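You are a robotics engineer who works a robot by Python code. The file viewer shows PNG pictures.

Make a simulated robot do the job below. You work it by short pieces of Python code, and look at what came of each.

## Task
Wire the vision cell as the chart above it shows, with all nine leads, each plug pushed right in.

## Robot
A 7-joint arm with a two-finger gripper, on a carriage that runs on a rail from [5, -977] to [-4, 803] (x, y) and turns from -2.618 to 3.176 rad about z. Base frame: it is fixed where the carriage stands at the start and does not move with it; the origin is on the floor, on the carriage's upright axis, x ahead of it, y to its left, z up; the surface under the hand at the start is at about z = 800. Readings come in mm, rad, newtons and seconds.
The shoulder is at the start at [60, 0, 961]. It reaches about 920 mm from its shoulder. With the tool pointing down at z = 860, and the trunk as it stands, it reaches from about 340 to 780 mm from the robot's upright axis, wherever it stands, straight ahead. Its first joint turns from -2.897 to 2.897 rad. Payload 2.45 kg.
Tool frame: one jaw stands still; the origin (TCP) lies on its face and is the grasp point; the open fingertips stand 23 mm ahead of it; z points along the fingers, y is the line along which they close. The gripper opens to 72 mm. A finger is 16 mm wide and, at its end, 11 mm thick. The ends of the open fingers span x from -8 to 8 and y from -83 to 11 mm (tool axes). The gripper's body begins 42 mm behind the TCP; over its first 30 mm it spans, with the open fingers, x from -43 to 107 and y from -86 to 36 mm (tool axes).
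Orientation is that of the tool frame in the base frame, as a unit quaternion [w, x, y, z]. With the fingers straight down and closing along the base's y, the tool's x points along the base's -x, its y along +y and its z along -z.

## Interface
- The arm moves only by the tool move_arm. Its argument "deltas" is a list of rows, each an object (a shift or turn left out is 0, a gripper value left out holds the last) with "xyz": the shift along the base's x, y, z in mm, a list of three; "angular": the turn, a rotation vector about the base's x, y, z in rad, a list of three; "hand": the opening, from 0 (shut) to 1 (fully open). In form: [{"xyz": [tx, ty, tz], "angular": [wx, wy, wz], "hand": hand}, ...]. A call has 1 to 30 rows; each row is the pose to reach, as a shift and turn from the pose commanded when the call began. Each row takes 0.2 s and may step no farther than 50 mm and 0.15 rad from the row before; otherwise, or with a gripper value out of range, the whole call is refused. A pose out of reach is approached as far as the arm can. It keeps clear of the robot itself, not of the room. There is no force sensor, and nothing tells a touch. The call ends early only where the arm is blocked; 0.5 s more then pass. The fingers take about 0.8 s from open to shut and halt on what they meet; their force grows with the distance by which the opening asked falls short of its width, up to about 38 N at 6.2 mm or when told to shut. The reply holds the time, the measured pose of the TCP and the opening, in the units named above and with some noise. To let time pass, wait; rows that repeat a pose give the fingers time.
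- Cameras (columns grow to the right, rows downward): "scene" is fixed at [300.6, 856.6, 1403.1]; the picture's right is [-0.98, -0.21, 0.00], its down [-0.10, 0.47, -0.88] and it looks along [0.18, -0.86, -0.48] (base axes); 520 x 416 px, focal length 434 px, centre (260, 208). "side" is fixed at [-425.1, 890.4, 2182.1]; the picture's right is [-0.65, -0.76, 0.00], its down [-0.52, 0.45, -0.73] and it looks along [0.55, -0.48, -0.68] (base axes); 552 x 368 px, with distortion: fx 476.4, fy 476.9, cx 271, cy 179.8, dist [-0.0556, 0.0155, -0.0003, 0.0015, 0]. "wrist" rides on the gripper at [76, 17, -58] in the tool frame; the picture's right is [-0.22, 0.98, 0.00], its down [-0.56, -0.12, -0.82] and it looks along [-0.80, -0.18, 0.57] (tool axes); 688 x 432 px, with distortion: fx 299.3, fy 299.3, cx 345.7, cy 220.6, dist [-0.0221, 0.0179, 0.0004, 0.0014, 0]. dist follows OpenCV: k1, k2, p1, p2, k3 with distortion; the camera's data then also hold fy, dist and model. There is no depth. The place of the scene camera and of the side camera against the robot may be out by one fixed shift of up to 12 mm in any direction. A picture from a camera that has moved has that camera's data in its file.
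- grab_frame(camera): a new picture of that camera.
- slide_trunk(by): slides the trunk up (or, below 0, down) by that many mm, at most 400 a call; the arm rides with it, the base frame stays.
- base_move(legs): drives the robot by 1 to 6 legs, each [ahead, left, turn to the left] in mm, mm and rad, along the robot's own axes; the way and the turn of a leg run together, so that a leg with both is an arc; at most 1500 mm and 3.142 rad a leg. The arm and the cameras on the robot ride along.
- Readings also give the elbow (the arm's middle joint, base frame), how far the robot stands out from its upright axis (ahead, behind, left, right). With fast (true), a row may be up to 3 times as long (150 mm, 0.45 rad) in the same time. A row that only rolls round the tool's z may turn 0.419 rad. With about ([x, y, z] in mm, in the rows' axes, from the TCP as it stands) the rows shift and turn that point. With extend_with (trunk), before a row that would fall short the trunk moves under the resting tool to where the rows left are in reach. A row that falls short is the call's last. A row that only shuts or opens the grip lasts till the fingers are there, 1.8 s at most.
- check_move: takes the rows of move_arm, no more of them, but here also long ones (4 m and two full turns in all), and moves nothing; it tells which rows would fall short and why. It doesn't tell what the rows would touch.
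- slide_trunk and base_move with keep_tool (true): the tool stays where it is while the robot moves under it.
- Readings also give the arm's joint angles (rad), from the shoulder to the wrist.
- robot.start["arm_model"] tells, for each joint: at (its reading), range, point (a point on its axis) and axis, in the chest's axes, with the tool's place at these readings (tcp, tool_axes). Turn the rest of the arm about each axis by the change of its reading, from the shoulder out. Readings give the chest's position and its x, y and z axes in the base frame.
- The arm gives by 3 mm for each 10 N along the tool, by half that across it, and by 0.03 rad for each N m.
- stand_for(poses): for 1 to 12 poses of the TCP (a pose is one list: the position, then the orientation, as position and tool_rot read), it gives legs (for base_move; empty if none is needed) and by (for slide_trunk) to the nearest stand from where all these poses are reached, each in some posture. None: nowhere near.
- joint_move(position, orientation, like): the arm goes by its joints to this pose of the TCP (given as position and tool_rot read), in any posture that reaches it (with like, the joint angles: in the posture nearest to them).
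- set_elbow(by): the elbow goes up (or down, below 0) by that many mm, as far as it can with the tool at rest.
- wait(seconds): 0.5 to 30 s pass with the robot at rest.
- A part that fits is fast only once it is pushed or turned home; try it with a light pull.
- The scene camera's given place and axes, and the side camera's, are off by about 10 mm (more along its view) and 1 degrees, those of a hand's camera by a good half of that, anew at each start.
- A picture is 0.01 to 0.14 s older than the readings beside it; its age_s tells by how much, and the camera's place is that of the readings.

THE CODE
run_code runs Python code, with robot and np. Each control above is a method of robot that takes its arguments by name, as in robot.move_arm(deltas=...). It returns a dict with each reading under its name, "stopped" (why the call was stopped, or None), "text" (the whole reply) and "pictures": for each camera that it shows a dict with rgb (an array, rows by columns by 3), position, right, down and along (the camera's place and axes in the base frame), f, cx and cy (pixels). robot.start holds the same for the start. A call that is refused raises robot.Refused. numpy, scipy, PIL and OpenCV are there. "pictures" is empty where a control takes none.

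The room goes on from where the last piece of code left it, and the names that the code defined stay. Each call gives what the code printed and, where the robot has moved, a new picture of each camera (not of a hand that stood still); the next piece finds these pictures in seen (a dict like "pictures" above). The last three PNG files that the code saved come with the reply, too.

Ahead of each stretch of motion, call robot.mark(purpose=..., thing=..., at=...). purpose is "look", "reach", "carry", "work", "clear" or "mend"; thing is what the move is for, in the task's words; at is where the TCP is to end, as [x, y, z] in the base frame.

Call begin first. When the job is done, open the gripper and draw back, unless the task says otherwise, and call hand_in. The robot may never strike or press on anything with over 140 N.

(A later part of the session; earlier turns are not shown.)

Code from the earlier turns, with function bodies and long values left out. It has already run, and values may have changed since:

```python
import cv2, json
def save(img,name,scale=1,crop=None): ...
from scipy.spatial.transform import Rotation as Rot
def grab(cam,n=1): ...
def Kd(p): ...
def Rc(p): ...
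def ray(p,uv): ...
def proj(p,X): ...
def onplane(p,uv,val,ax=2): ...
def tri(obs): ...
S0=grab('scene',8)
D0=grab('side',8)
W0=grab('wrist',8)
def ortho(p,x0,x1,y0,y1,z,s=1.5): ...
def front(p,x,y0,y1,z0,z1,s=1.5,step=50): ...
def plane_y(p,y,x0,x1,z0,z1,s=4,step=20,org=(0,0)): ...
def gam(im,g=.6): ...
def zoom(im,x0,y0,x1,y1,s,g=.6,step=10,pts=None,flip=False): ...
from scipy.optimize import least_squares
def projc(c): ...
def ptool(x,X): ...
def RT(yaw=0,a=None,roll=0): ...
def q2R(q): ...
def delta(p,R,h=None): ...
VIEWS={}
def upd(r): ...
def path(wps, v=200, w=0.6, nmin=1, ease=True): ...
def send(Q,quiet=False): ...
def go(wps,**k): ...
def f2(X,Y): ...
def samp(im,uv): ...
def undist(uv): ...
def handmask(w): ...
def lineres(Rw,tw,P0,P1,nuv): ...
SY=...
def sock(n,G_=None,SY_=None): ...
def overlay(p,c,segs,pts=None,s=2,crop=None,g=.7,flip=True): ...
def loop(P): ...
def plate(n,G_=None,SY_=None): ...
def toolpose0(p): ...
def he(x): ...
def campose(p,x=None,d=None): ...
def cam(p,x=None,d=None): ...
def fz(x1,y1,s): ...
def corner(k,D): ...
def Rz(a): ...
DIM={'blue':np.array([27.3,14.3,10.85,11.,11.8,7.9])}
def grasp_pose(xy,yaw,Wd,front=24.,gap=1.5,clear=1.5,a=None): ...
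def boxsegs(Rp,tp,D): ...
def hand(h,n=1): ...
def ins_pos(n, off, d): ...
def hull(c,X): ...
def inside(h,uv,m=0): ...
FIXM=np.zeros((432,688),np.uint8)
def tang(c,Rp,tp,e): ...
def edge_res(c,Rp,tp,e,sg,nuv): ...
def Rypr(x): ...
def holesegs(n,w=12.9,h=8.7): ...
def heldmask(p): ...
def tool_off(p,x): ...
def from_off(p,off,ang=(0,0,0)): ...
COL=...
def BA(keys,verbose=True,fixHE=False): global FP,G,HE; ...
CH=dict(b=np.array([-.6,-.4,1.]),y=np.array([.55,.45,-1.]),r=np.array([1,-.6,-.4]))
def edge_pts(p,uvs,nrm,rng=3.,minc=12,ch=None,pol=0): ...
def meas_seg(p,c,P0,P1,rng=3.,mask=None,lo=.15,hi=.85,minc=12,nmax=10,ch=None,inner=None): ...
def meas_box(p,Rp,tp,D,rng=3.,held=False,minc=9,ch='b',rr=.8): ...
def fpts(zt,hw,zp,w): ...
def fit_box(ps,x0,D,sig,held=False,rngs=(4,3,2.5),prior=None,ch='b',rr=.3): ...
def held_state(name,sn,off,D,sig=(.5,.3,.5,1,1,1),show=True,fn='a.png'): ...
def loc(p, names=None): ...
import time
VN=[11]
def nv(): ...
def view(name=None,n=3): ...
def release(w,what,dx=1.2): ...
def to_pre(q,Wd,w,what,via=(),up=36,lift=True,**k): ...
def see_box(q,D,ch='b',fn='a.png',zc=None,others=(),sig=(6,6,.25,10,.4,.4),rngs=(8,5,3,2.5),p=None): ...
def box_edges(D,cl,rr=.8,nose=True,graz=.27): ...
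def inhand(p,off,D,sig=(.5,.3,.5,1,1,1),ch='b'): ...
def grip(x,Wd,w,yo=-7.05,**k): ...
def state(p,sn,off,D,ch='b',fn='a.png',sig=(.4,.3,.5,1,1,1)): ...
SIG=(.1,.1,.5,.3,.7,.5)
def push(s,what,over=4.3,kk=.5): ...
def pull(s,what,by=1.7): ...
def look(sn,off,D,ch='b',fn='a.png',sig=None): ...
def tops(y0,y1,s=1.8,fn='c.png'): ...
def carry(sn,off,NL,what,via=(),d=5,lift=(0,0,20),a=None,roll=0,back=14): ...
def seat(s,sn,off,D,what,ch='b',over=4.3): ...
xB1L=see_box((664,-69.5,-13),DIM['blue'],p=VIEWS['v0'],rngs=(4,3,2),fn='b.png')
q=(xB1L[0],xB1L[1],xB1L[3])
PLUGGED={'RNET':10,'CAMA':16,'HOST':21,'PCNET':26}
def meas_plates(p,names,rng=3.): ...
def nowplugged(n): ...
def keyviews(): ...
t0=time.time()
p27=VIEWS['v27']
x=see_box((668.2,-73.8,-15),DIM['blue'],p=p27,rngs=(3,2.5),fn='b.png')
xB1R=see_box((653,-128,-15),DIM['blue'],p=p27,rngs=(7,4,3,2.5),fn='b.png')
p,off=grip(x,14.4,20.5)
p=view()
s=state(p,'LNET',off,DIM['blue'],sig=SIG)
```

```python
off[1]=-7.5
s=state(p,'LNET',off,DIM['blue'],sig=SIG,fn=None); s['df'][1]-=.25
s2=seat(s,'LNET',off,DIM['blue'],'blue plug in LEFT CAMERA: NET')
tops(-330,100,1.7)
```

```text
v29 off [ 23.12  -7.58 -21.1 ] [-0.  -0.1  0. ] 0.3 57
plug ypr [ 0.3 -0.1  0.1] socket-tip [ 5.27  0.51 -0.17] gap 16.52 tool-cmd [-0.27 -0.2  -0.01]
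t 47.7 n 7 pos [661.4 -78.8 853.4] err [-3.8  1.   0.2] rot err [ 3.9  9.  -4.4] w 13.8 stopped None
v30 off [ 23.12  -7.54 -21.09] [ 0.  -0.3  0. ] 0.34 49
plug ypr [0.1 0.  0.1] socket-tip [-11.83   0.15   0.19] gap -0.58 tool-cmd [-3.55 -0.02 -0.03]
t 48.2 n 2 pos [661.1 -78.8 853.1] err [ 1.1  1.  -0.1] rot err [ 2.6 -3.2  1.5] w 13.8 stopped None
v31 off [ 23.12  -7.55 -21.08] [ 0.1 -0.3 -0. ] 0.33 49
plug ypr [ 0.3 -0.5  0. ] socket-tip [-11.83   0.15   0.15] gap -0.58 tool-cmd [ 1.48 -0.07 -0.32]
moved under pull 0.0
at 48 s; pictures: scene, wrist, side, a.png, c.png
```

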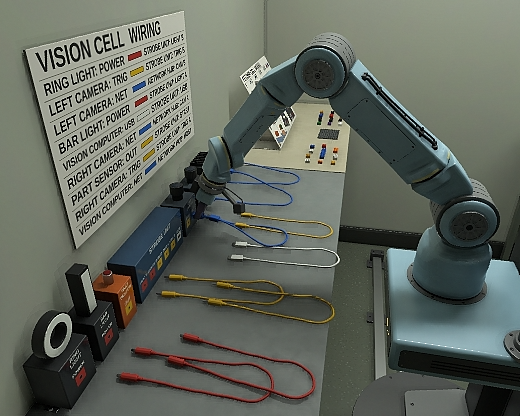

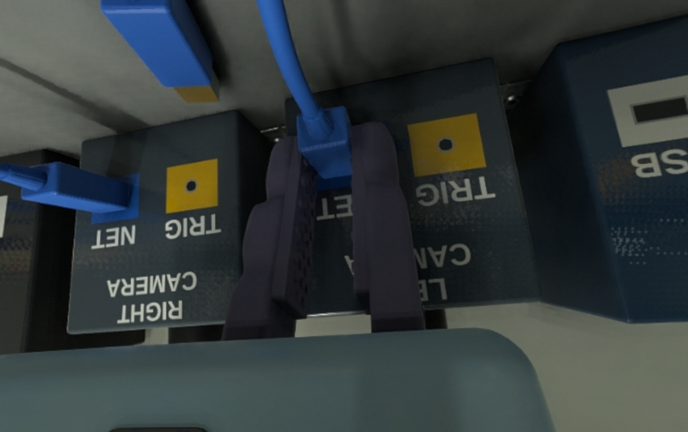

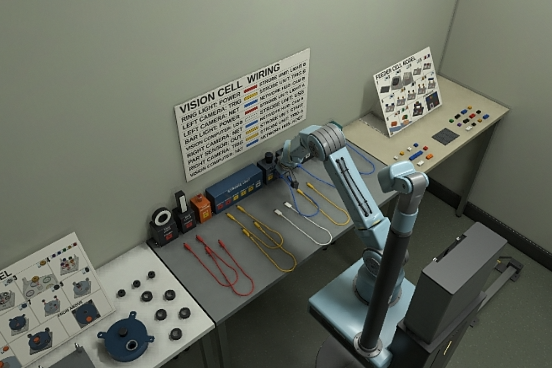

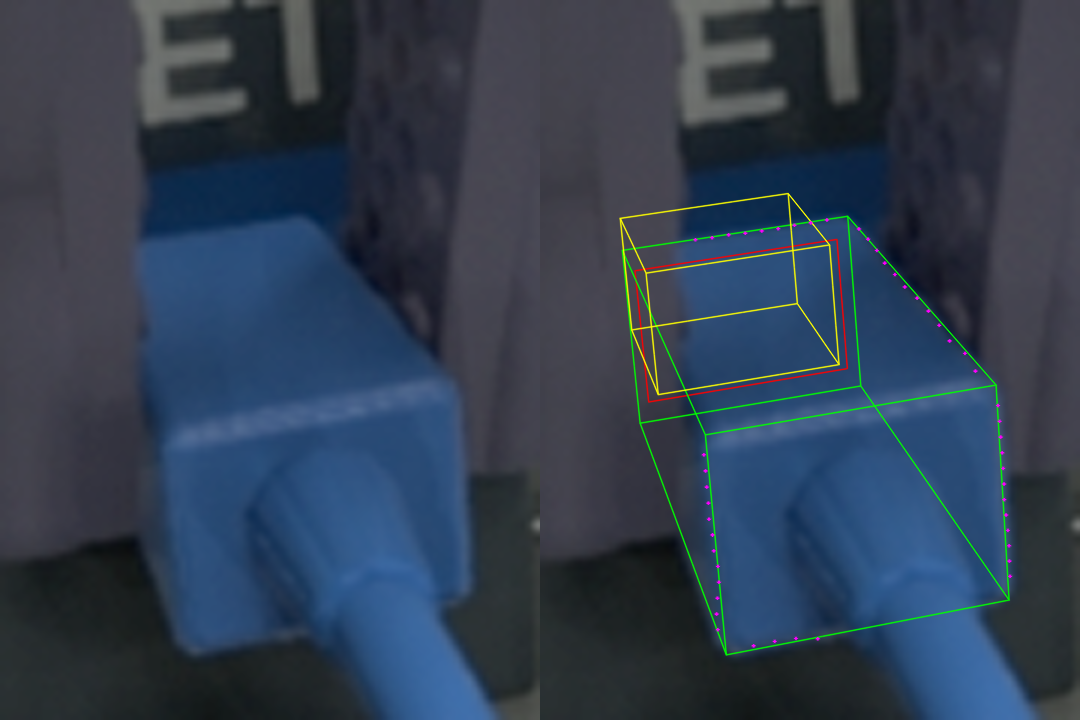

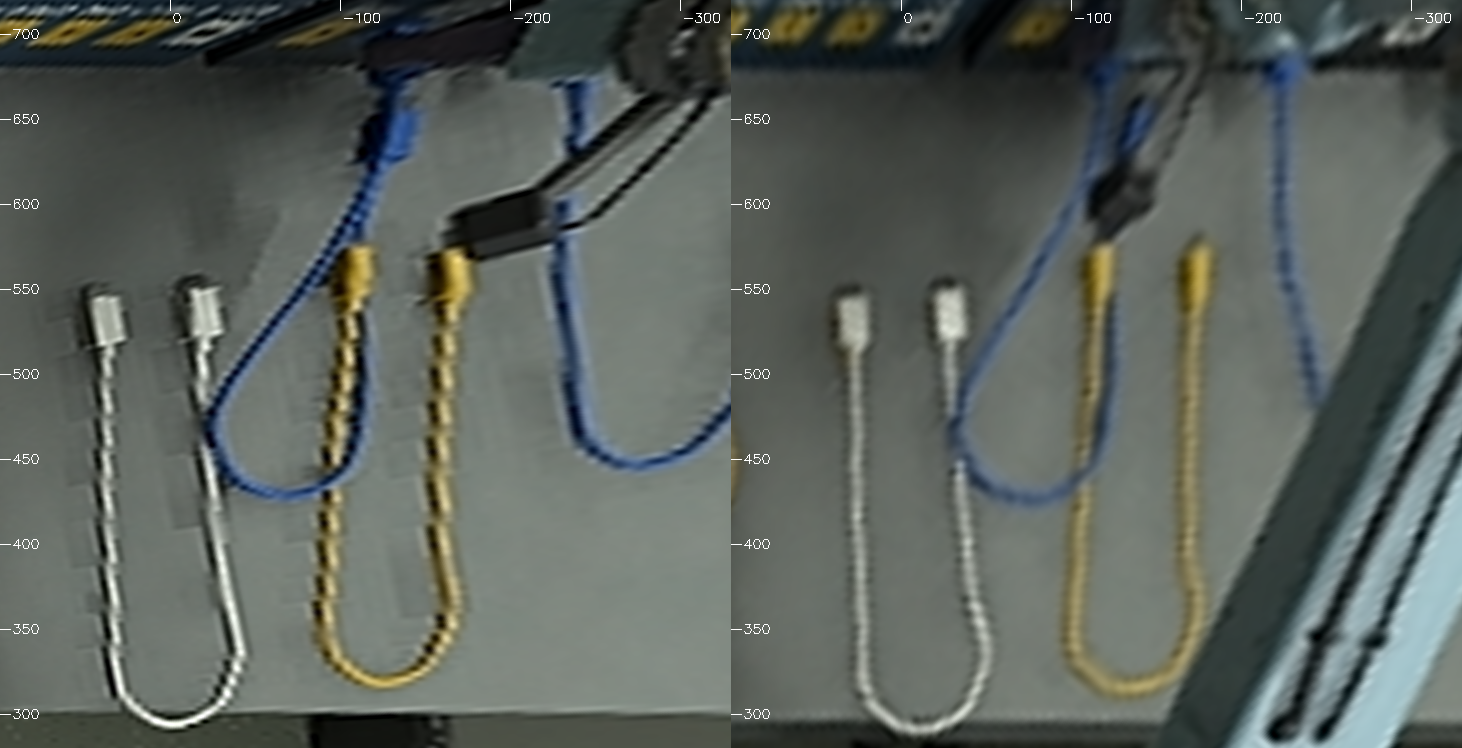

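```python
nowplugged('LNET')
release(20.5,'blue plug in LEFT CAMERA: NET')
q=(xB1R[0],xB1R[1],xB1R[3])
r=to_pre(q,14.4,20.5,'third blue lead, right plug (NETWORK HUB: CAM B)',via=[(np.array([630,-98,875]),RT(-8),None)])
x=see_box(q,DIM['blue'],rngs=(5,3,2.5))
```

```text
t 50.6 n 5 pos [ 617.4 -109.9  858.6] err [-0.4  0.5 -0.1] rot err [ 3.3 -2.7  0.6] w 20.9 stopped None
v32 plug [ 653.93 -128.46  805.59  -14.87    0.2     0.07] sd [0.39 0.19 0.23 0.26 0.36 0.38] fit 0.13 68 d [ 0.1  0.2  0.8 -0.3  0.2 -0. ]
at 51 s; pictures: scene, wrist, side, a.png
```

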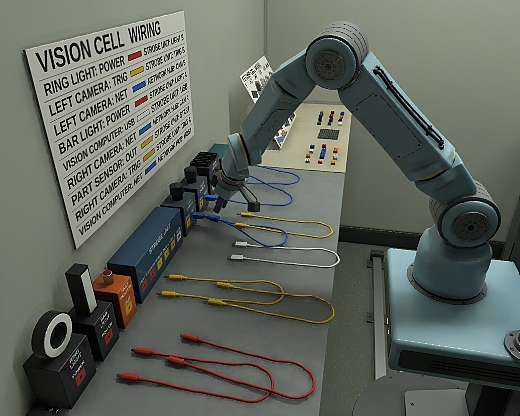

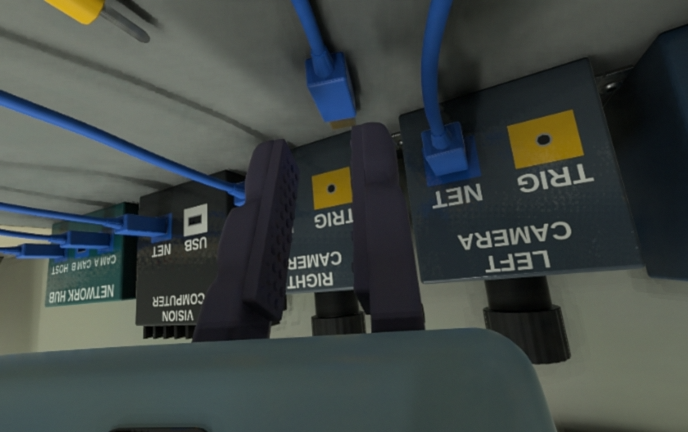

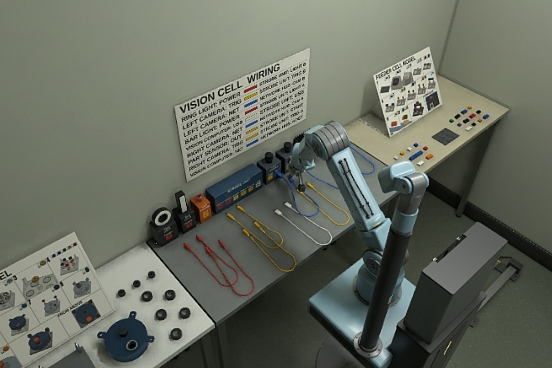

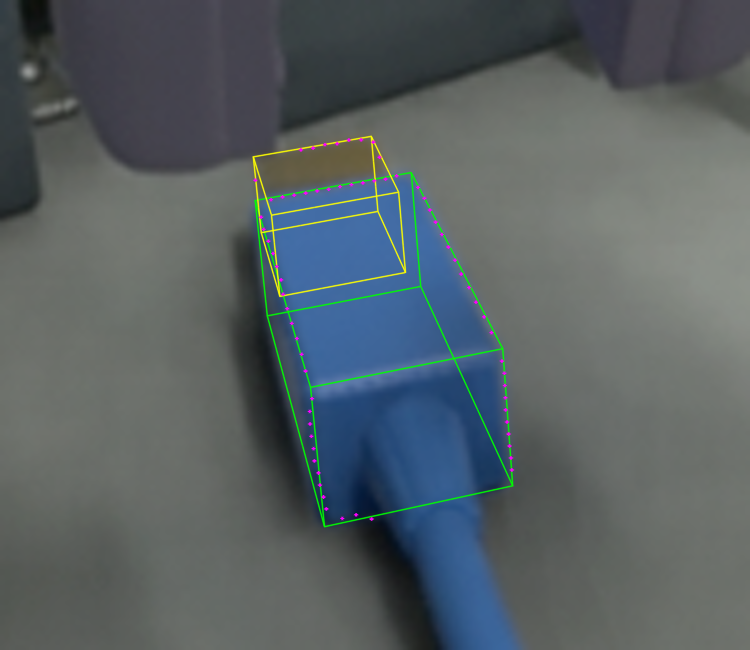

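```python
p,off=grip(x,14.4,20.5,yo=-7.5)
tp=sock('CAMB')-off
via=[(np.array([600,-175,892]),RT(-10),None),(np.array([560,-290,884]),RT(-8),None),(np.array([565,-385,868]),RT(-3),None),(np.array([595,tp[1],856]),RT(0.3),None)]
r=carry('CAMB',off,11.25,'third blue lead, right plug to NETWORK HUB: CAM B',via=via,lift=(-6,0,36),back=12)
p=view(); heldmask(p); loc(p)
s=state(p,'CAMB',off,DIM['blue'],sig=SIG)
tops(-400,80,1.5)
```

```text
t 51.9 n 5 pos [ 630.9 -112.4  825.3] err [-2.1  1.5 -0.7] rot err [ 4.1 -1.3 -0.5] w 20.9 stopped None
t 52.7 n 1 pos [ 630.8 -112.4  825.4] err [-2.2  1.5 -0.6] rot err [ 4.1 -1.3 -0.5] w 13.5 stopped None
off by dead reckoning [ 25.01  -9.5  -19.93]
t 56.2 n 15 pos [ 643.4 -405.1  850.8] err [-0.9  1.4 -1.1] rot err [-0.9  0.7 -1.3] w 13.5 stopped None
v34 off [ 24.96  -7.57 -19.6 ] [ 0.1 -1.   0. ] 0.33 53
plug ypr [ 0.3 -1.   0.1] socket-tip [ 5.56 -0.15  0.01] gap 16.81 tool-cmd [-0.54  0.03 -0.52]
at 56 s; pictures: scene, wrist, side, a.png, c.png
```

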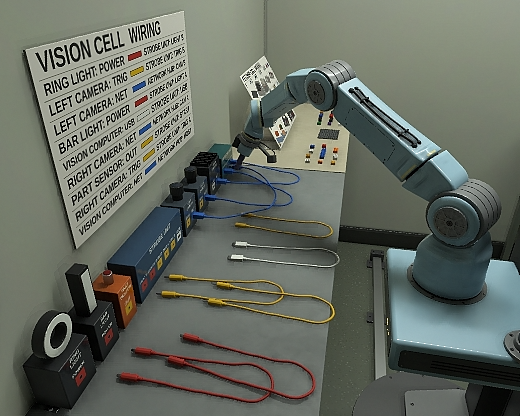

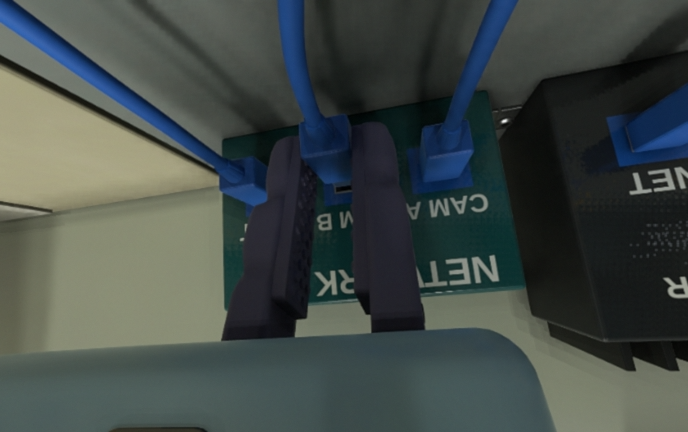

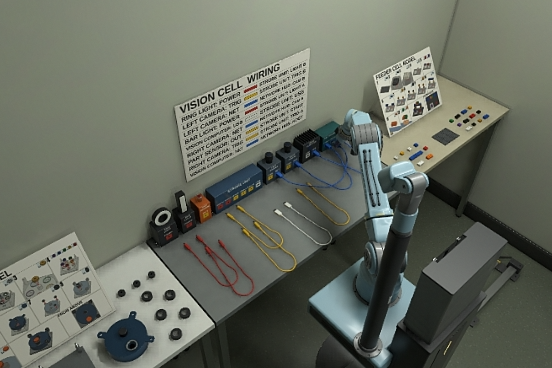

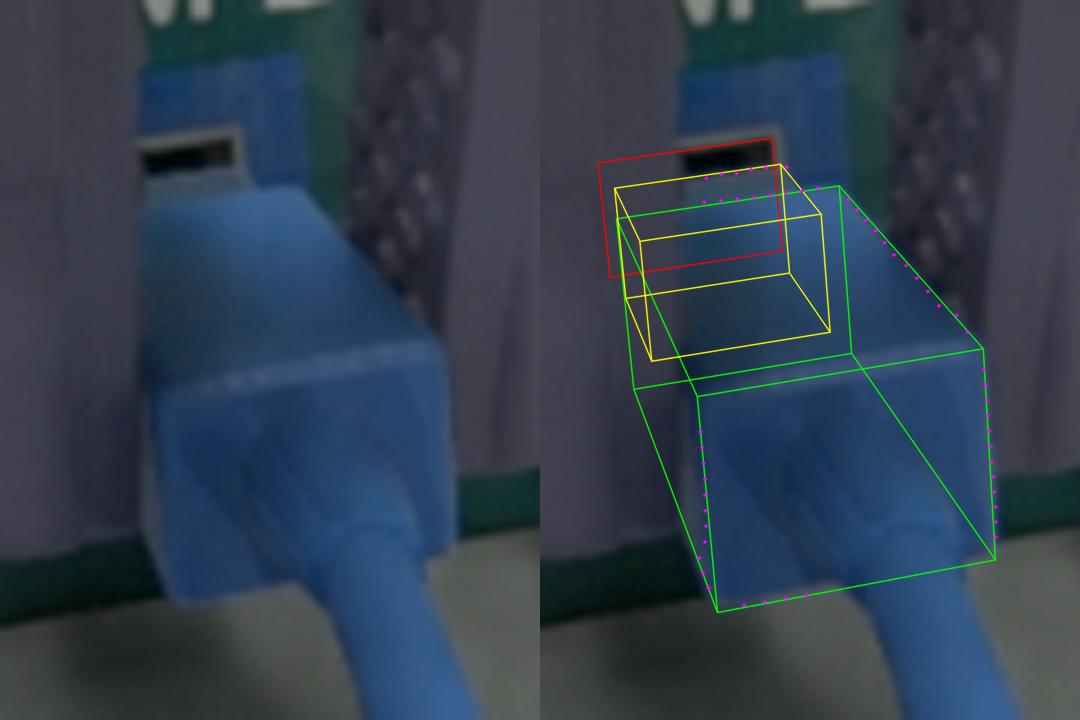

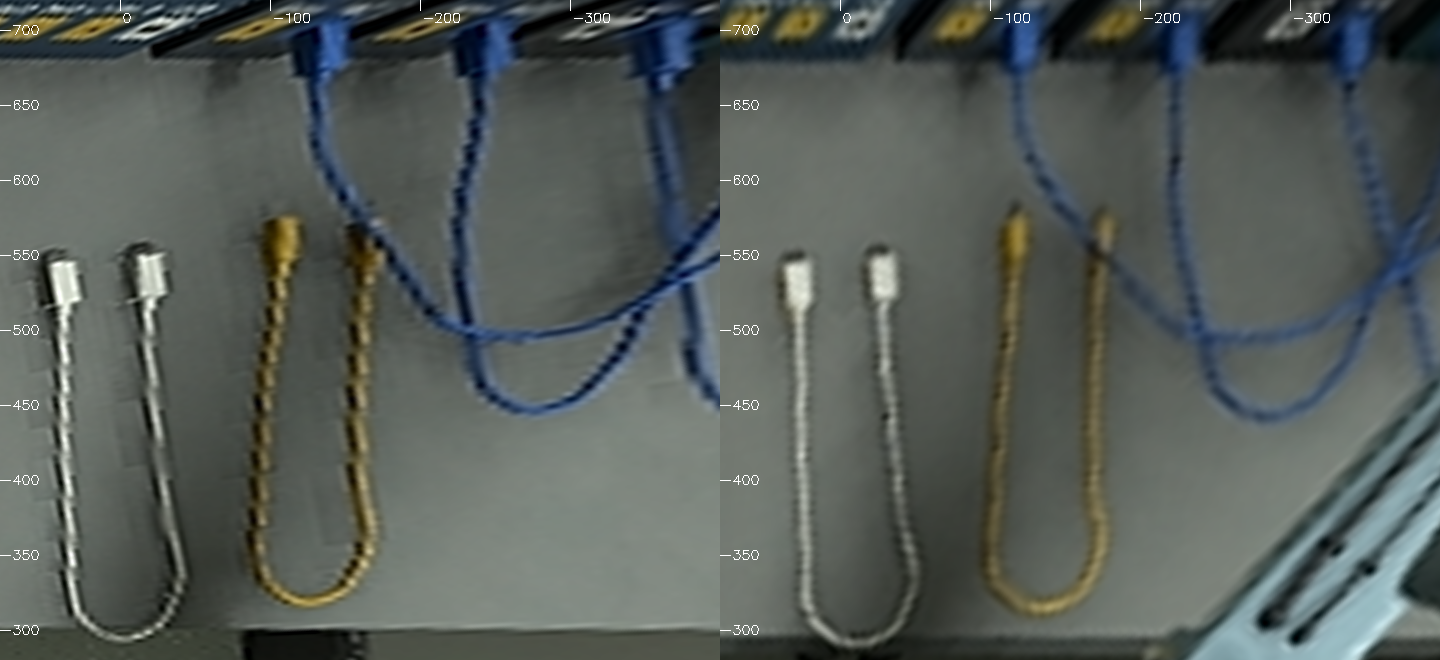

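```python
s['df'][1]-=.2
s2=seat(s,'CAMB',off,DIM['blue'],'blue plug in NETWORK HUB: CAM B')
S=grab('scene',4);Dd=grab('side',4)
save(np.hstack([cv2.resize(S['rgb'][190:245,195:295],None,fx=8,fy=8,interpolation=cv2.INTER_CUBIC),cv2.resize(Dd['rgb'][160:215,270:345],None,fx=8,fy=8,interpolation=cv2.INTER_CUBIC)]),'b.png')
save(zoom(VIEWS['v32']['rgb'],0,0,180,70,7,.6,flip=True),'c.png')
```

```text
t 58.1 n 7 pos [ 660.7 -405.7  851.3] err [-4.2  1.  -0.4] rot err [ 1.5  9.  -2.8] w 13.5 stopped None
v35 off [ 24.98  -7.54 -19.59] [ 0.2 -0.8  0. ] 0.2 46
plug ypr [ 0.4 -0.5  0.1] socket-tip [-11.93   0.29   0.25] gap -0.68 tool-cmd [-3.51 -0.2  -0.26]
t 58.7 n 2 pos [ 660.5 -405.6  851. ] err [ 0.8  1.1 -0.7] rot err [-2.8 -3.2 -1.8] w 13.5 stopped None
v36 off [ 24.97  -7.54 -19.59] [ 0.1 -0.8  0.1] 0.2 46
plug ypr [ 0.3 -1.  -0. ] socket-tip [-11.92   0.28   0.21] gap -0.67 tool-cmd [ 1.53 -0.11 -0.55]
moved under pull 0.01
at 59 s; pictures: scene, wrist, side, a.png, b.png, c.png
```

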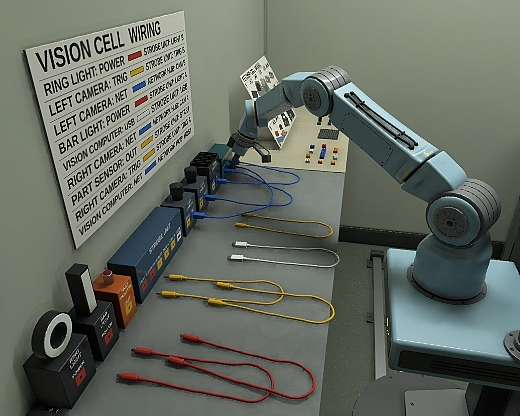

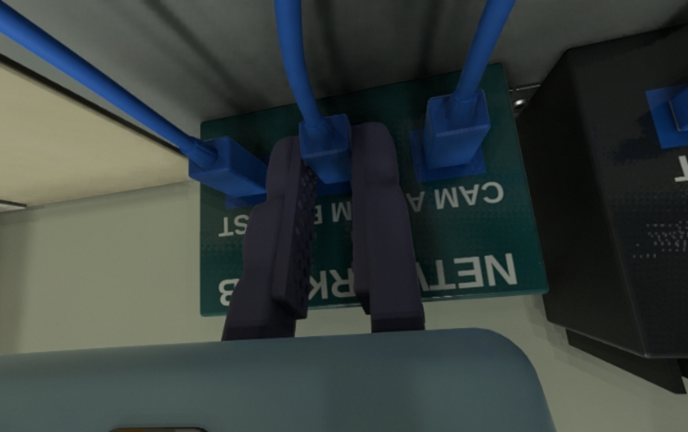

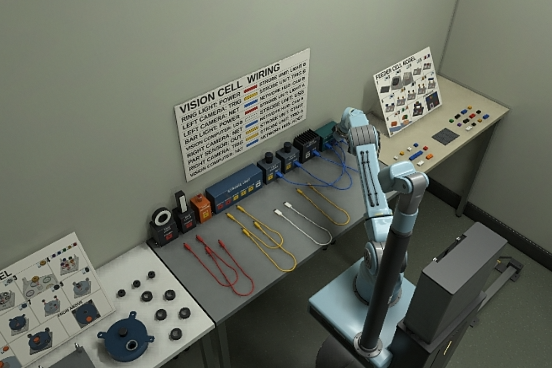

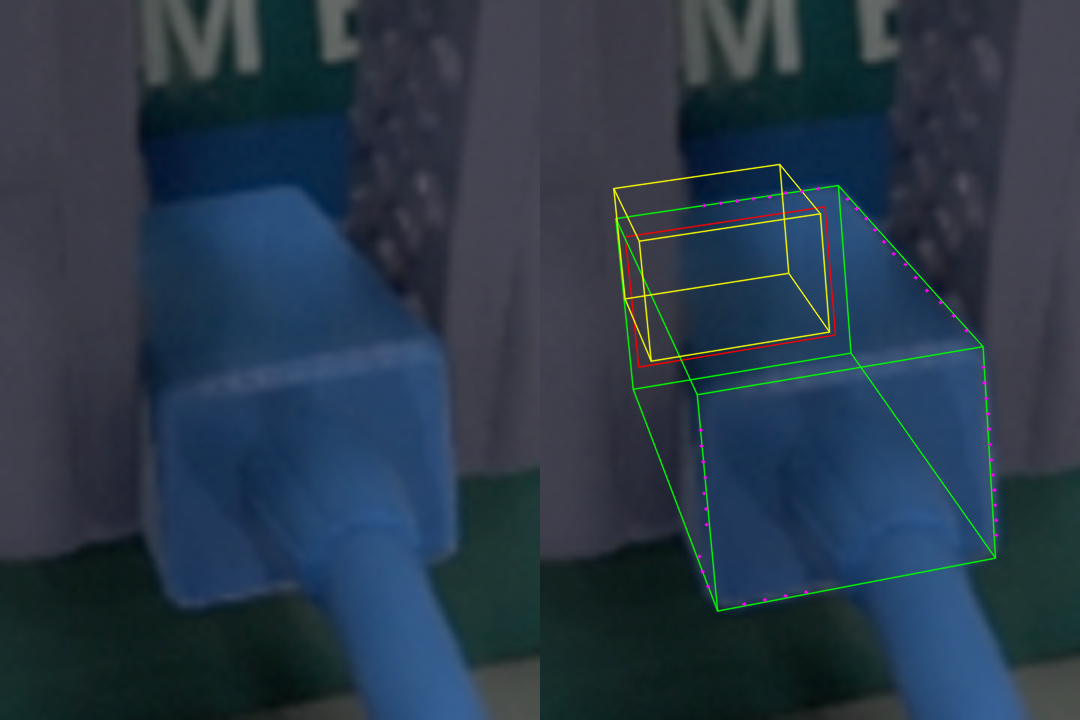

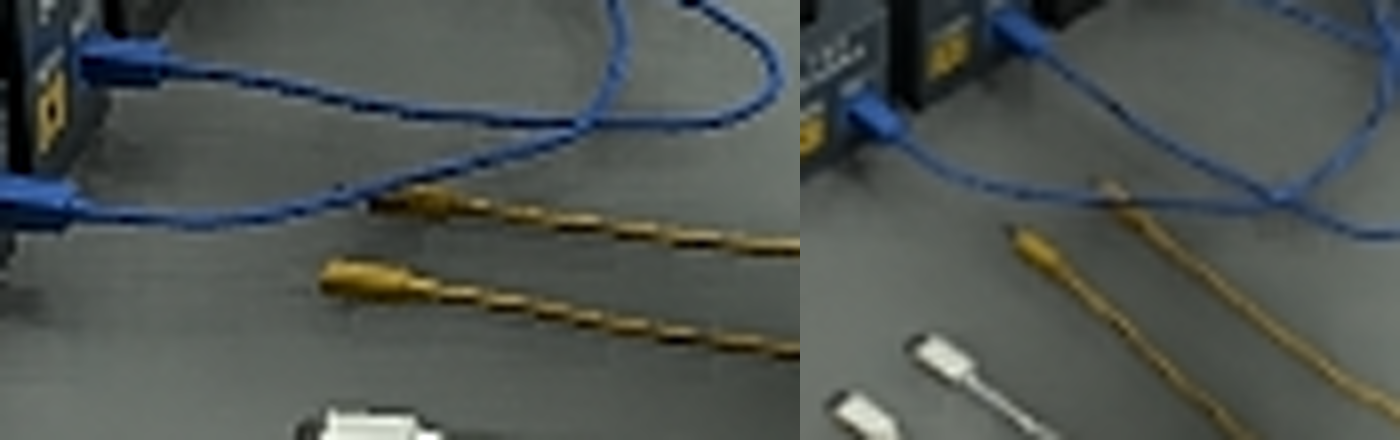

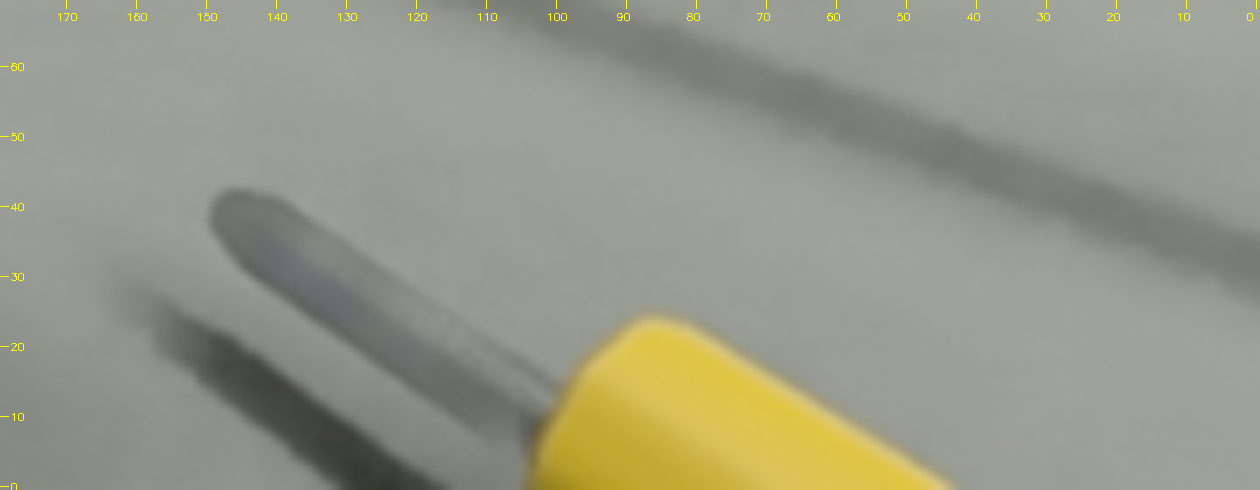

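```python
nowplugged('CAMB')
c=cam(VIEWS['v0']); f=lambda X,Y: np.array([687-(160+(X+.5)/5-.5),431-(260+(Y+.5)/5-.5)])
print(onplane(c,[f(492,385),f(491,420),f(489,535),f(272,458),f(253,578)],806.3).round(1))
release(19.5,'blue plug in NETWORK HUB: CAM B')
q=(571,-154,-1)
r=to_pre(q,12,19.5,'first yellow lead, right plug (RIGHT CAMERA: TRIG)',via=[(np.array([590,-300,884]),RT(0),None)],up=40)
p=view(); loc(p)
save(zoom(p['rgb'],250,0,520,170,5,.6,flip=True),'a.png')
```

```text
[[ 587.6 -159.5  806.3]
 [ 577.2 -159.4  806.3]
 [ 545.7 -159.3  806.3]
 [ 578.2 -103.6  806.3]
 [ 546.9 -103.1  806.3]]
t 62.0 n 10 pos [ 529.  -146.8  861.5] err [-1.2 -1.  -0.8] rot err [ 0.4 -1.2 -2.9] w 19.5 stopped None
at 62 s; pictures: scene, wrist, side, a.png
```

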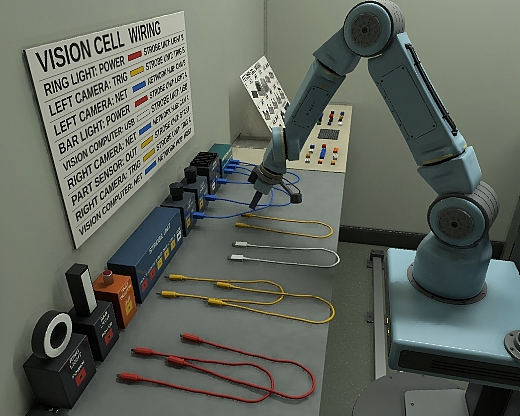

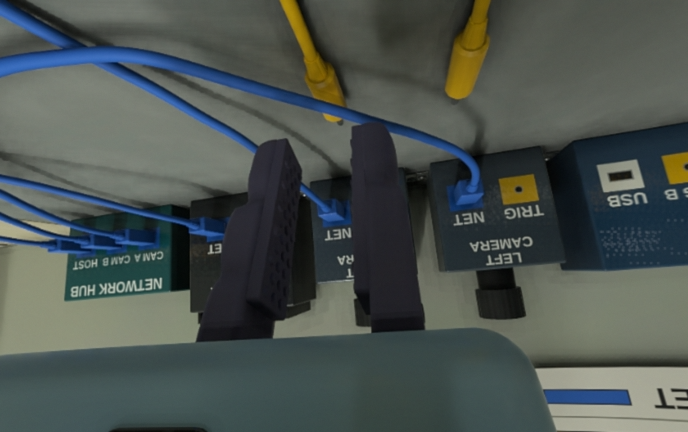

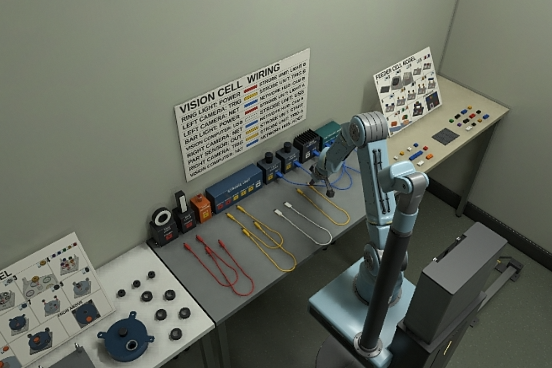

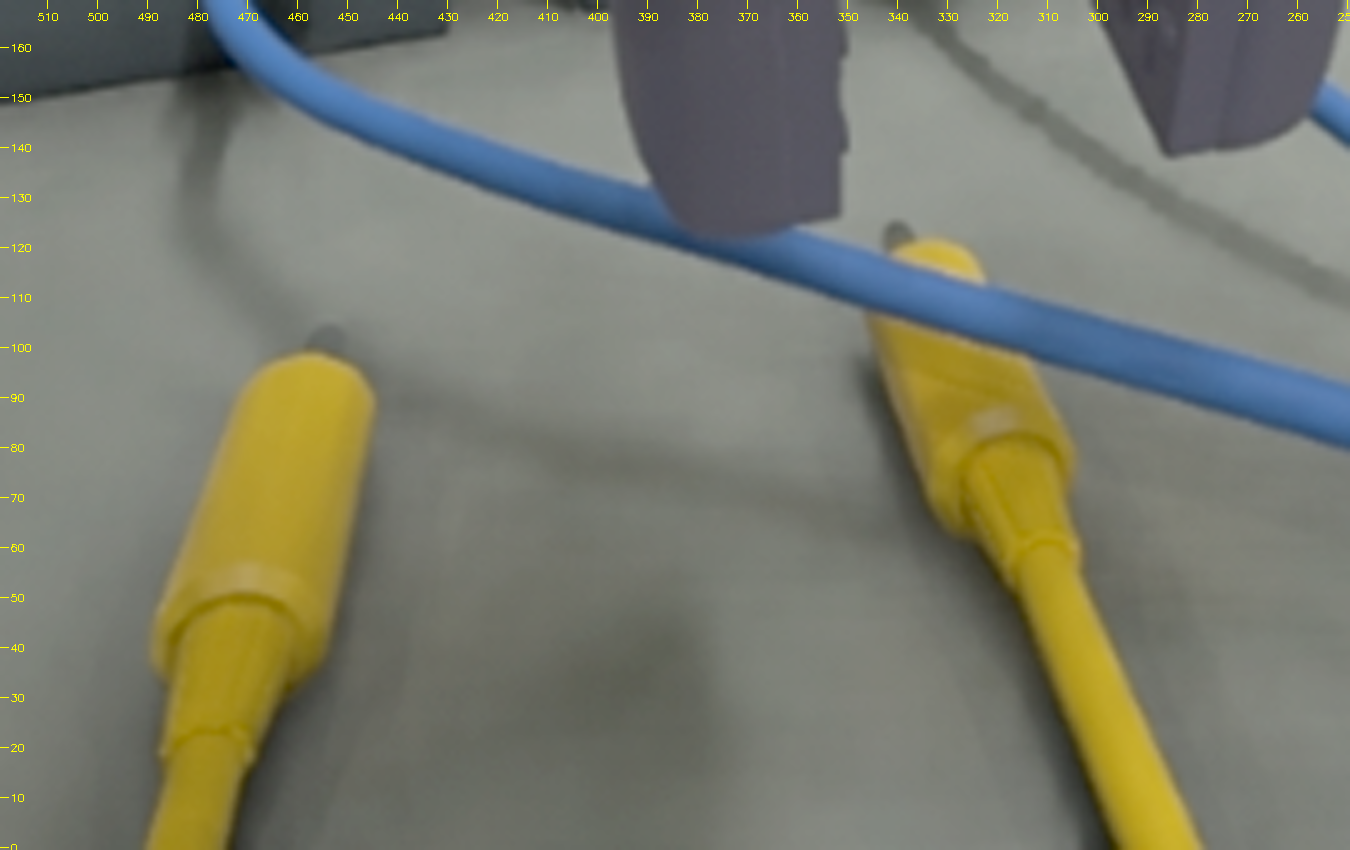

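```python
AN=np.linspace(0,2*np.pi,72,endpoint=False)
def rings(prof): return np.array([[x,r*np.cos(a),r*np.sin(a)] for x,r in prof for a in AN])
def cylparts(D):
    L,R,PLn,pr,e=D[:5]; k=.293*e
    body=rings([(0,R-e),(-k,R-k),(-e,R),(-L+e,R),(-L+k,R-k),(-L,R-e)])
    tl=D[5] if len(D)>5 else 1.5
    pin=rings([(0,pr),(PLn-tl,pr),(PLn-tl*.3,pr*.75),(PLn,pr*.4)]) if len(D)<7 else rings([(0,pr),(PLn-tl,pr),(PLn,pr-tl)])
    boot=rings([(-L,4.2),(-L-13,3.3),(-L-30,3)])
    return body,pin,boot
def meas_hull(p,c,X,mask,excl,rng,ch,minc=9,step=3.):
    h=cv2.convexHull(proj(c,X).astype(np.float32)).reshape(-1,2).astype(float); ctr=h.mean(0)
    hh=np.vstack([h,h[:1]]); s=np.r_[0,np.cumsum(np.linalg.norm(np.diff(hh,axis=0),axis=1))]
    t=np.arange(0,s[-1],step); f=lambda t:np.c_[np.interp(t%s[-1],s,hh[:,0]),np.interp(t%s[-1],s,hh[:,1])]
    uv=f(t); d=f(t+.7)-f(t-.7); n=np.c_[d[:,1],-d[:,0]]; n/=np.linalg.norm(n,axis=1)[:,None]; n*=np.sign(((uv-ctr)*n).sum(1))[:,None]
    ok=(uv[:,0]>4)&(uv[:,0]<683)&(uv[:,1]>4)&(uv[:,1]<427); ok&=mask[np.clip(uv[:,1].astype(int),0,431),np.clip(uv[:,0].astype(int),0,687)]==0
    for e,m in excl: ok&=~inside(e,uv,m)
    uv=uv[ok];n=n[ok]
    if not len(uv): return np.zeros((0,2)),np.zeros((0,2))
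    e=edge_pts(p,uv,n,rng,minc,ch,-1 if ch else 0)
    if not e: return np.zeros((0,2)),np.zeros((0,2))
    i=[a[0] for a in e]; return uv[i]+np.array([a[1] for a in e])[:,None]*n[i],n[i]
def meas_cyl(p,c,x,D,rng,ch,held):
    Rp=Rypr([x[3],x[4],0]); body,pin,boot=[Q@Rp.T+x[:3] for q,Q in enumerate(cylparts(D))]
    mask=(FIXM if held else handmask(p['w'])).copy()
    if 'cmask' in p: mask|=p['cmask']
    boot=boot[(boot-c['position'])@c['along']>15]
    hb=hull(c,body)
    return [meas_hull(p,c,body,mask,[(hull(c,boot),2)],rng,ch),meas_hull(p,c,pin,mask,[(hb,1.75)],min(rng,1.75),None,12,2.)]
def cyl_res(c,x,D,ob):
    Rp=Rypr([x[3],x[4],0]); out=[]
    for Q,(uv,n) in zip(cylparts(D)[:2],ob):
        if len(uv): out.append((uv*n).sum(1)-(proj(c,Q@Rp.T+x[:3])@n.T).max(0))
    return np.concatenate(out) if out else np.zeros(0)
def fit_cyl(ps,x0,D,sig,ch,held=False,rngs=(6,4,3,2.5)):
    x=np.array(x0[:5],float); prior=x.copy(); cs=[cam(p) for p in ps]
    for rg in rngs:
        O=[meas_cyl(p,c,x,D,rg,ch,held) for p,c in zip(ps,cs)]
        res=lambda x: np.concatenate([cyl_res(c,x,D,ob)/.7 for c,ob in zip(cs,O)]+[(x-prior)/np.array(sig[:5])])
        s=least_squares(res,x,loss='soft_l1',f_scale=.6,diff_step=None,x_scale=1.); x=s.x
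    e=np.concatenate([cyl_res(c,x,D,ob) for c,ob in zip(cs,O)])
    return np.r_[x,0],O,np.sqrt(np.diag(np.linalg.inv(s.jac.T@s.jac))),np.median(abs(e)),len(e)
def cylsegs(c,x,D):
    Rp=Rypr([x[3],x[4],0]); S=[]
    for Q,col in zip(cylparts(D)[:2],((0,255,0),(0,255,255))):
        Wp=Q@Rp.T+x[:3]; i=cv2.convexHull(proj(c,Wp).astype(np.float32),returnPoints=False).ravel()
        S+=[(a,b,col) for a,b in loop(Wp[i])]
    return S
def colmask(p,ch='b',th=25):
    return cv2.dilate(((p['rgb'].astype(float)@CH[ch])>th).astype(np.uint8),np.ones((7,7),np.uint8))
p37=VIEWS['v37']; p37['cmask']=colmask(p37); W0['cmask']=None; del W0['cmask']
c=cam(p37); f=fz(520,170,5); print(onplane(c,[f(305,398),f(243,632),f(925,283),f(1000,480)],806).round(1))
Dy=np.array([30,5.7,14,1.75,1.,2.])
sets={'R':(['v37','v32','v0'],np.array([576,-159,806,0,0.])),'L':(['v37'],np.array([577,-108,806,-4,0.]))}
Xs={}
for k,(vs,x0) in sets.items(): Xs[k]=fit_cyl([VIEWS[v] for v in vs],x0,Dy,(6,6,.3,10,.5),'y',rngs=(9,6,4))[0][:5]; print(k,Xs[k].round(2))
for it in range(3):
    OO={k:[(cam(VIEWS[v]),meas_cyl(VIEWS[v],cam(VIEWS[v]),Xs[k],Dy,3.5 if it<2 else 2.5,'y',False)) for v in sets[k][0]] for k in sets}
    def res(z):
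        out=[]
        for i,k in enumerate(sets):
            x=np.r_[z[7+3*i:9+3*i],z[6],z[9+3*i],0]
            out+=[cyl_res(c,x,z[:6],ob)/.4 for c,ob in OO[k]]
        return np.concatenate(out+[[(z[4]-1)/.5,(z[5]-2)/.5]])
    s_=least_squares(res,np.r_[Dy,806,Xs['R'][[0,1,3]],Xs['L'][[0,1,3]]],loss='soft_l1'); z=s_.x; Dy=z[:6]
    for i,k in enumerate(sets): Xs[k]=np.r_[z[7+3*i:9+3*i],z[6],z[9+3*i],0]
    print(z.round(2),np.median(abs(s_.fun))*.4)
c=cam(p37); save(overlay(p37,c,cylsegs(c,Xs['R'],Dy)+cylsegs(c,Xs['L'],Dy),np.concatenate([o[0] for k in OO for o in OO[k][0][1]]),s=6,crop=(290,10,500,140)),'a.png')
p=VIEWS['v32'];c=cam(p); save(overlay(p,c,cylsegs(c,Xs['R'],Dy),np.concatenate([o[0] for o in OO['R'][1][1]]),s=6,crop=(0,0,180,70)),'b.png')
```

```text
[[ 578.1 -102.6  806. ]
 [ 549.2 -102.5  806. ]
 [ 576.7 -160.   806. ]
 [ 547.  -158.3  806. ]]
R [ 573.88 -159.29  806.44   -1.09    1.33]
L [ 579.27 -101.71  804.46    1.74    0.47]
[  26.09    5.68   13.91    1.65    0.01    1.63  806.41  573.64 -159.23   -0.75  574.98 -102.57    0.66] 0.2886366061474571
[  26.62    5.64   13.83    1.69   -0.      1.89  806.53  573.63 -159.13   -0.27  574.52 -102.81   -0.26] 0.2023134043306527
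[  26.86    5.56   13.84    1.7    -0.11    1.79  806.76  573.46 -158.91   -0.08  574.12 -103.07   -0.87] 0.20873345998274528
at 62 s; pictures: a.png, b.png
```

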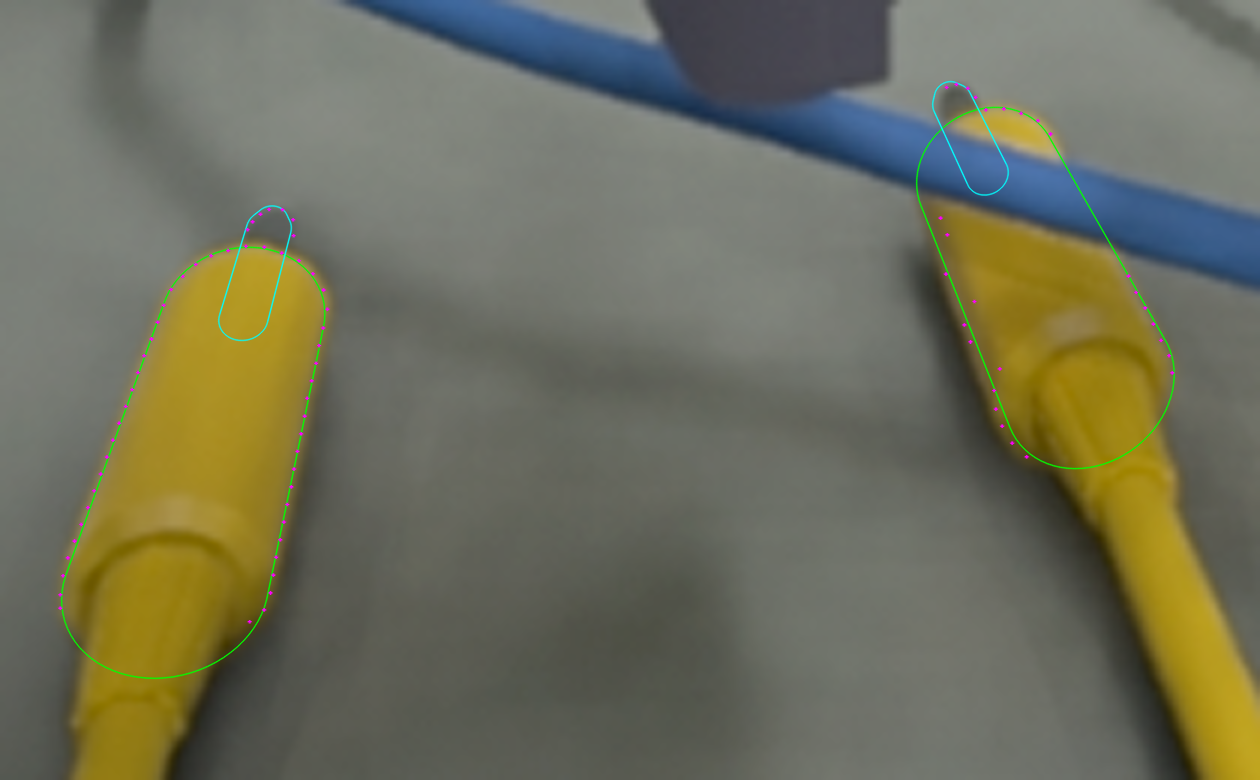

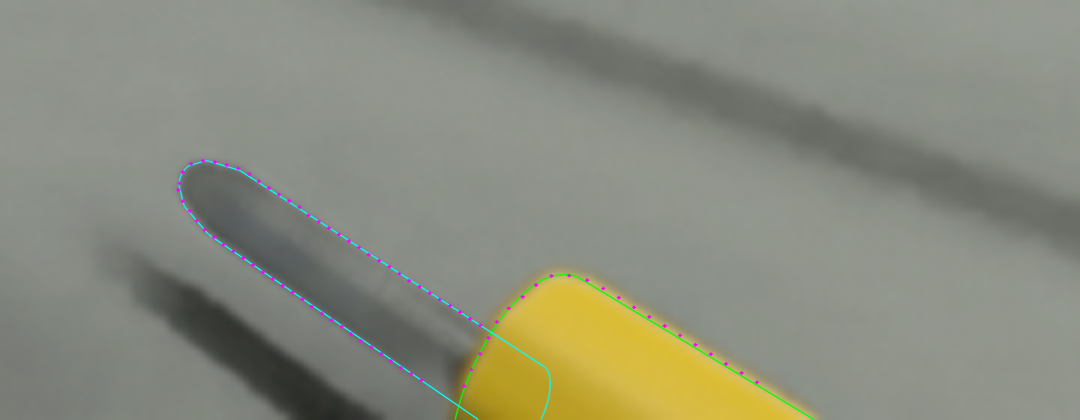

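```python
DIM['yellow']=np.array([27.5,5.62,13.9,1.72,.3,1.8])
SY.update(RING=437.6,BAR=350.2,SENS=274.2,LIGHTA=206,LIGHTB=168)
# fixed cameras: refine from socket plates and first plug places
def fpx(q,X,Y,row): return proj(q,[680,520-(X+0)/1.5,960-(Y-270*row)/1.5])[0]
sp=dict(START=(571,189),TRIGA=(628,189),TRIGB=(685,189),SUSB=(742,188),LTRIG=(841,188),RTRIG=(995,187),PCUSB=(1163,186))
dp=dict(START=(598,461),TRIGA=(656,461),TRIGB=(712,461),SUSB=(771,461),LTRIG=(871,462),RTRIG=(1022,462),PCUSB=(1195,462))
def opx(q,X,Y): return proj(q,[800-Y/1.3,600-X/1.3,803])[0]
pl=[np.array([x,y,806])+Rz(a)@[-13.6,0,0] for x,y,a in((583,-280,-24.5),(559.5,-331,-24.3),(635.5,-341.6,-5.1),(630.5,-397.8,-5),(669,-74.6,-15),(654,-128.5,-14.5),(574,-159,0),(576,-103,0))]
so=[(1147,296),(1215,332),(1234,232),(1310,240),(875,187),(948,206),(993,312),(920,312)]
do=[(1157,299),(1224,332),(1246,234),(1319,240),(890,187),(961,206),(1007,311),(932,311)]
def refine(q,X,uv):
    def mk(d):
        r=dict(q); R=Rot.from_rotvec(d[:3]).as_matrix()@Rc(q); r['right'],r['down'],r['along']=R.T; r['position']=q['position']+d[3:]; return r
    s=least_squares(lambda d:np.r_[((proj(mk(d),X)-uv)/.4).ravel(),d[:3]/.015,d[3:]/12],np.zeros(6)); print(s.x.round(3),np.abs(s.fun[:-6]).max()*.4); r=mk(s.x)
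    return {k:r[k] for k in('position','right','down','along')}
CS=refine(S0,[sock(n) for n in sp]+pl,np.array([fpx(S0,*v,0) for v in sp.values()]+[opx(S0,*v) for v in so]))
CD=refine(D0,[sock(n) for n in dp]+pl,np.array([fpx(D0,*v,1) for v in dp.values()]+[opx(D0,*v) for v in do]))
def fixed(n=3):
    S=grab('scene',n);Dd=grab('side',n); S.update(CS); Dd.update(CD); return S,Dd
def tops(y0,y1,s=1.8,fn='c.png',z=805):
    save(np.hstack([ortho(q,280,720,y0,y1,z,s) for q in fixed()]),fn)
S,Dd=fixed(4); c=cam(p37); f=fz(520,170,5)
cab=[f(400,130),f(600,200),f(800,252),f(950,297),f(1100,340),f(1300,403)]
ims=[]
for q,(x0,y0) in((S,(205,195)),(Dd,(275,165))):
    a=cv2.resize(q['rgb'][y0:y0+45,x0:x0+65],None,fx=11,fy=11,interpolation=cv2.INTER_CUBIC)
    for z,col in((812,(255,0,0)),(820,(0,255,0)),(828,(255,255,255))):
        for uv in proj(q,onplane(c,cab,z)): cv2.circle(a,tuple(((uv-[x0,y0]+.5)*11).astype(int).tolist()),3,col,-1)
    ims.append(a)
save(np.hstack(ims),'a.png')
for z in(812,820,828): print(onplane(c,cab,z).round(0)[:,:2].tolist())
```

```text
[  0.008  -0.009   0.004  -4.564 -15.958   0.104] 0.8849480798663194
[ 0.006 -0.003  0.006  0.766 -8.856 -5.882] 0.48511633210739546
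[[622.0, -108.0], [594.0, -130.0], [576.0, -148.0], [564.0, -159.0], [553.0, -169.0], [540.0, -180.0]]
[[602.0, -111.0], [578.0, -131.0], [562.0, -146.0], [551.0, -156.0], [541.0, -165.0], [530.0, -175.0]]
[[582.0, -114.0], [561.0, -131.0], [547.0, -145.0], [537.0, -153.0], [529.0, -161.0], [519.0, -169.0]]
at 62 s; pictures: a.png
```

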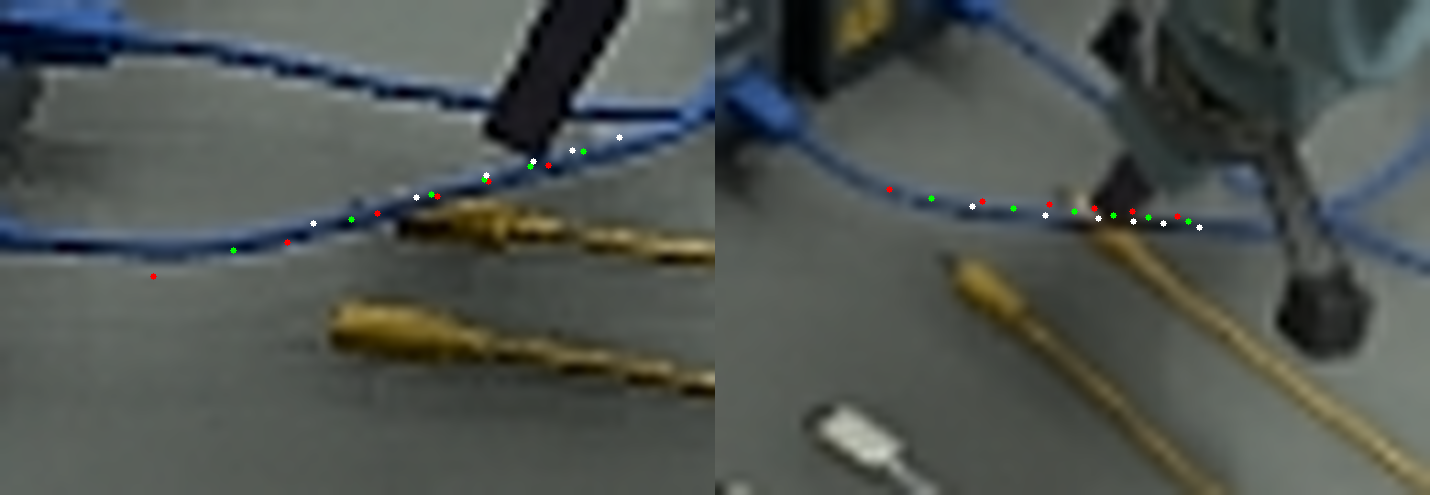

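```python
xY=np.r_[Xs['R'],0]; xY[3]=-.5
gp,gR=grasp_pose(xY[:2],xY[3],12,gap=2.0,clear=1.0); print(gp)
robot.mark(purpose='reach',thing='first yellow lead, right plug (RIGHT CAMERA: TRIG)',at=gp.round(1).tolist())
h=19.5/72
r=go([(gp+[12,1,41],gR,h),(gp+[28,0,20],gR,h),(gp+[27,0,4],gR,h),(gp+[14,0,.3],gR,h),(gp,gR,h)],v=90)
p=view(); loc(p); c=cam(p)
save(overlay(p,c,cylsegs(c,xY,DIM['yellow']),s=5,crop=(230,40,450,220)),'a.png')
```

```text
[ 549.52706852 -150.6992783   825.5260252 ]
t 64.1 n 8 pos [ 549.8 -150.3  825.1] err [ 0.3  0.4 -0.4] rot err [-1.7 -1.2 -1.9] w 19.5 stopped None
at 64 s; pictures: scene, wrist, side, a.png
```

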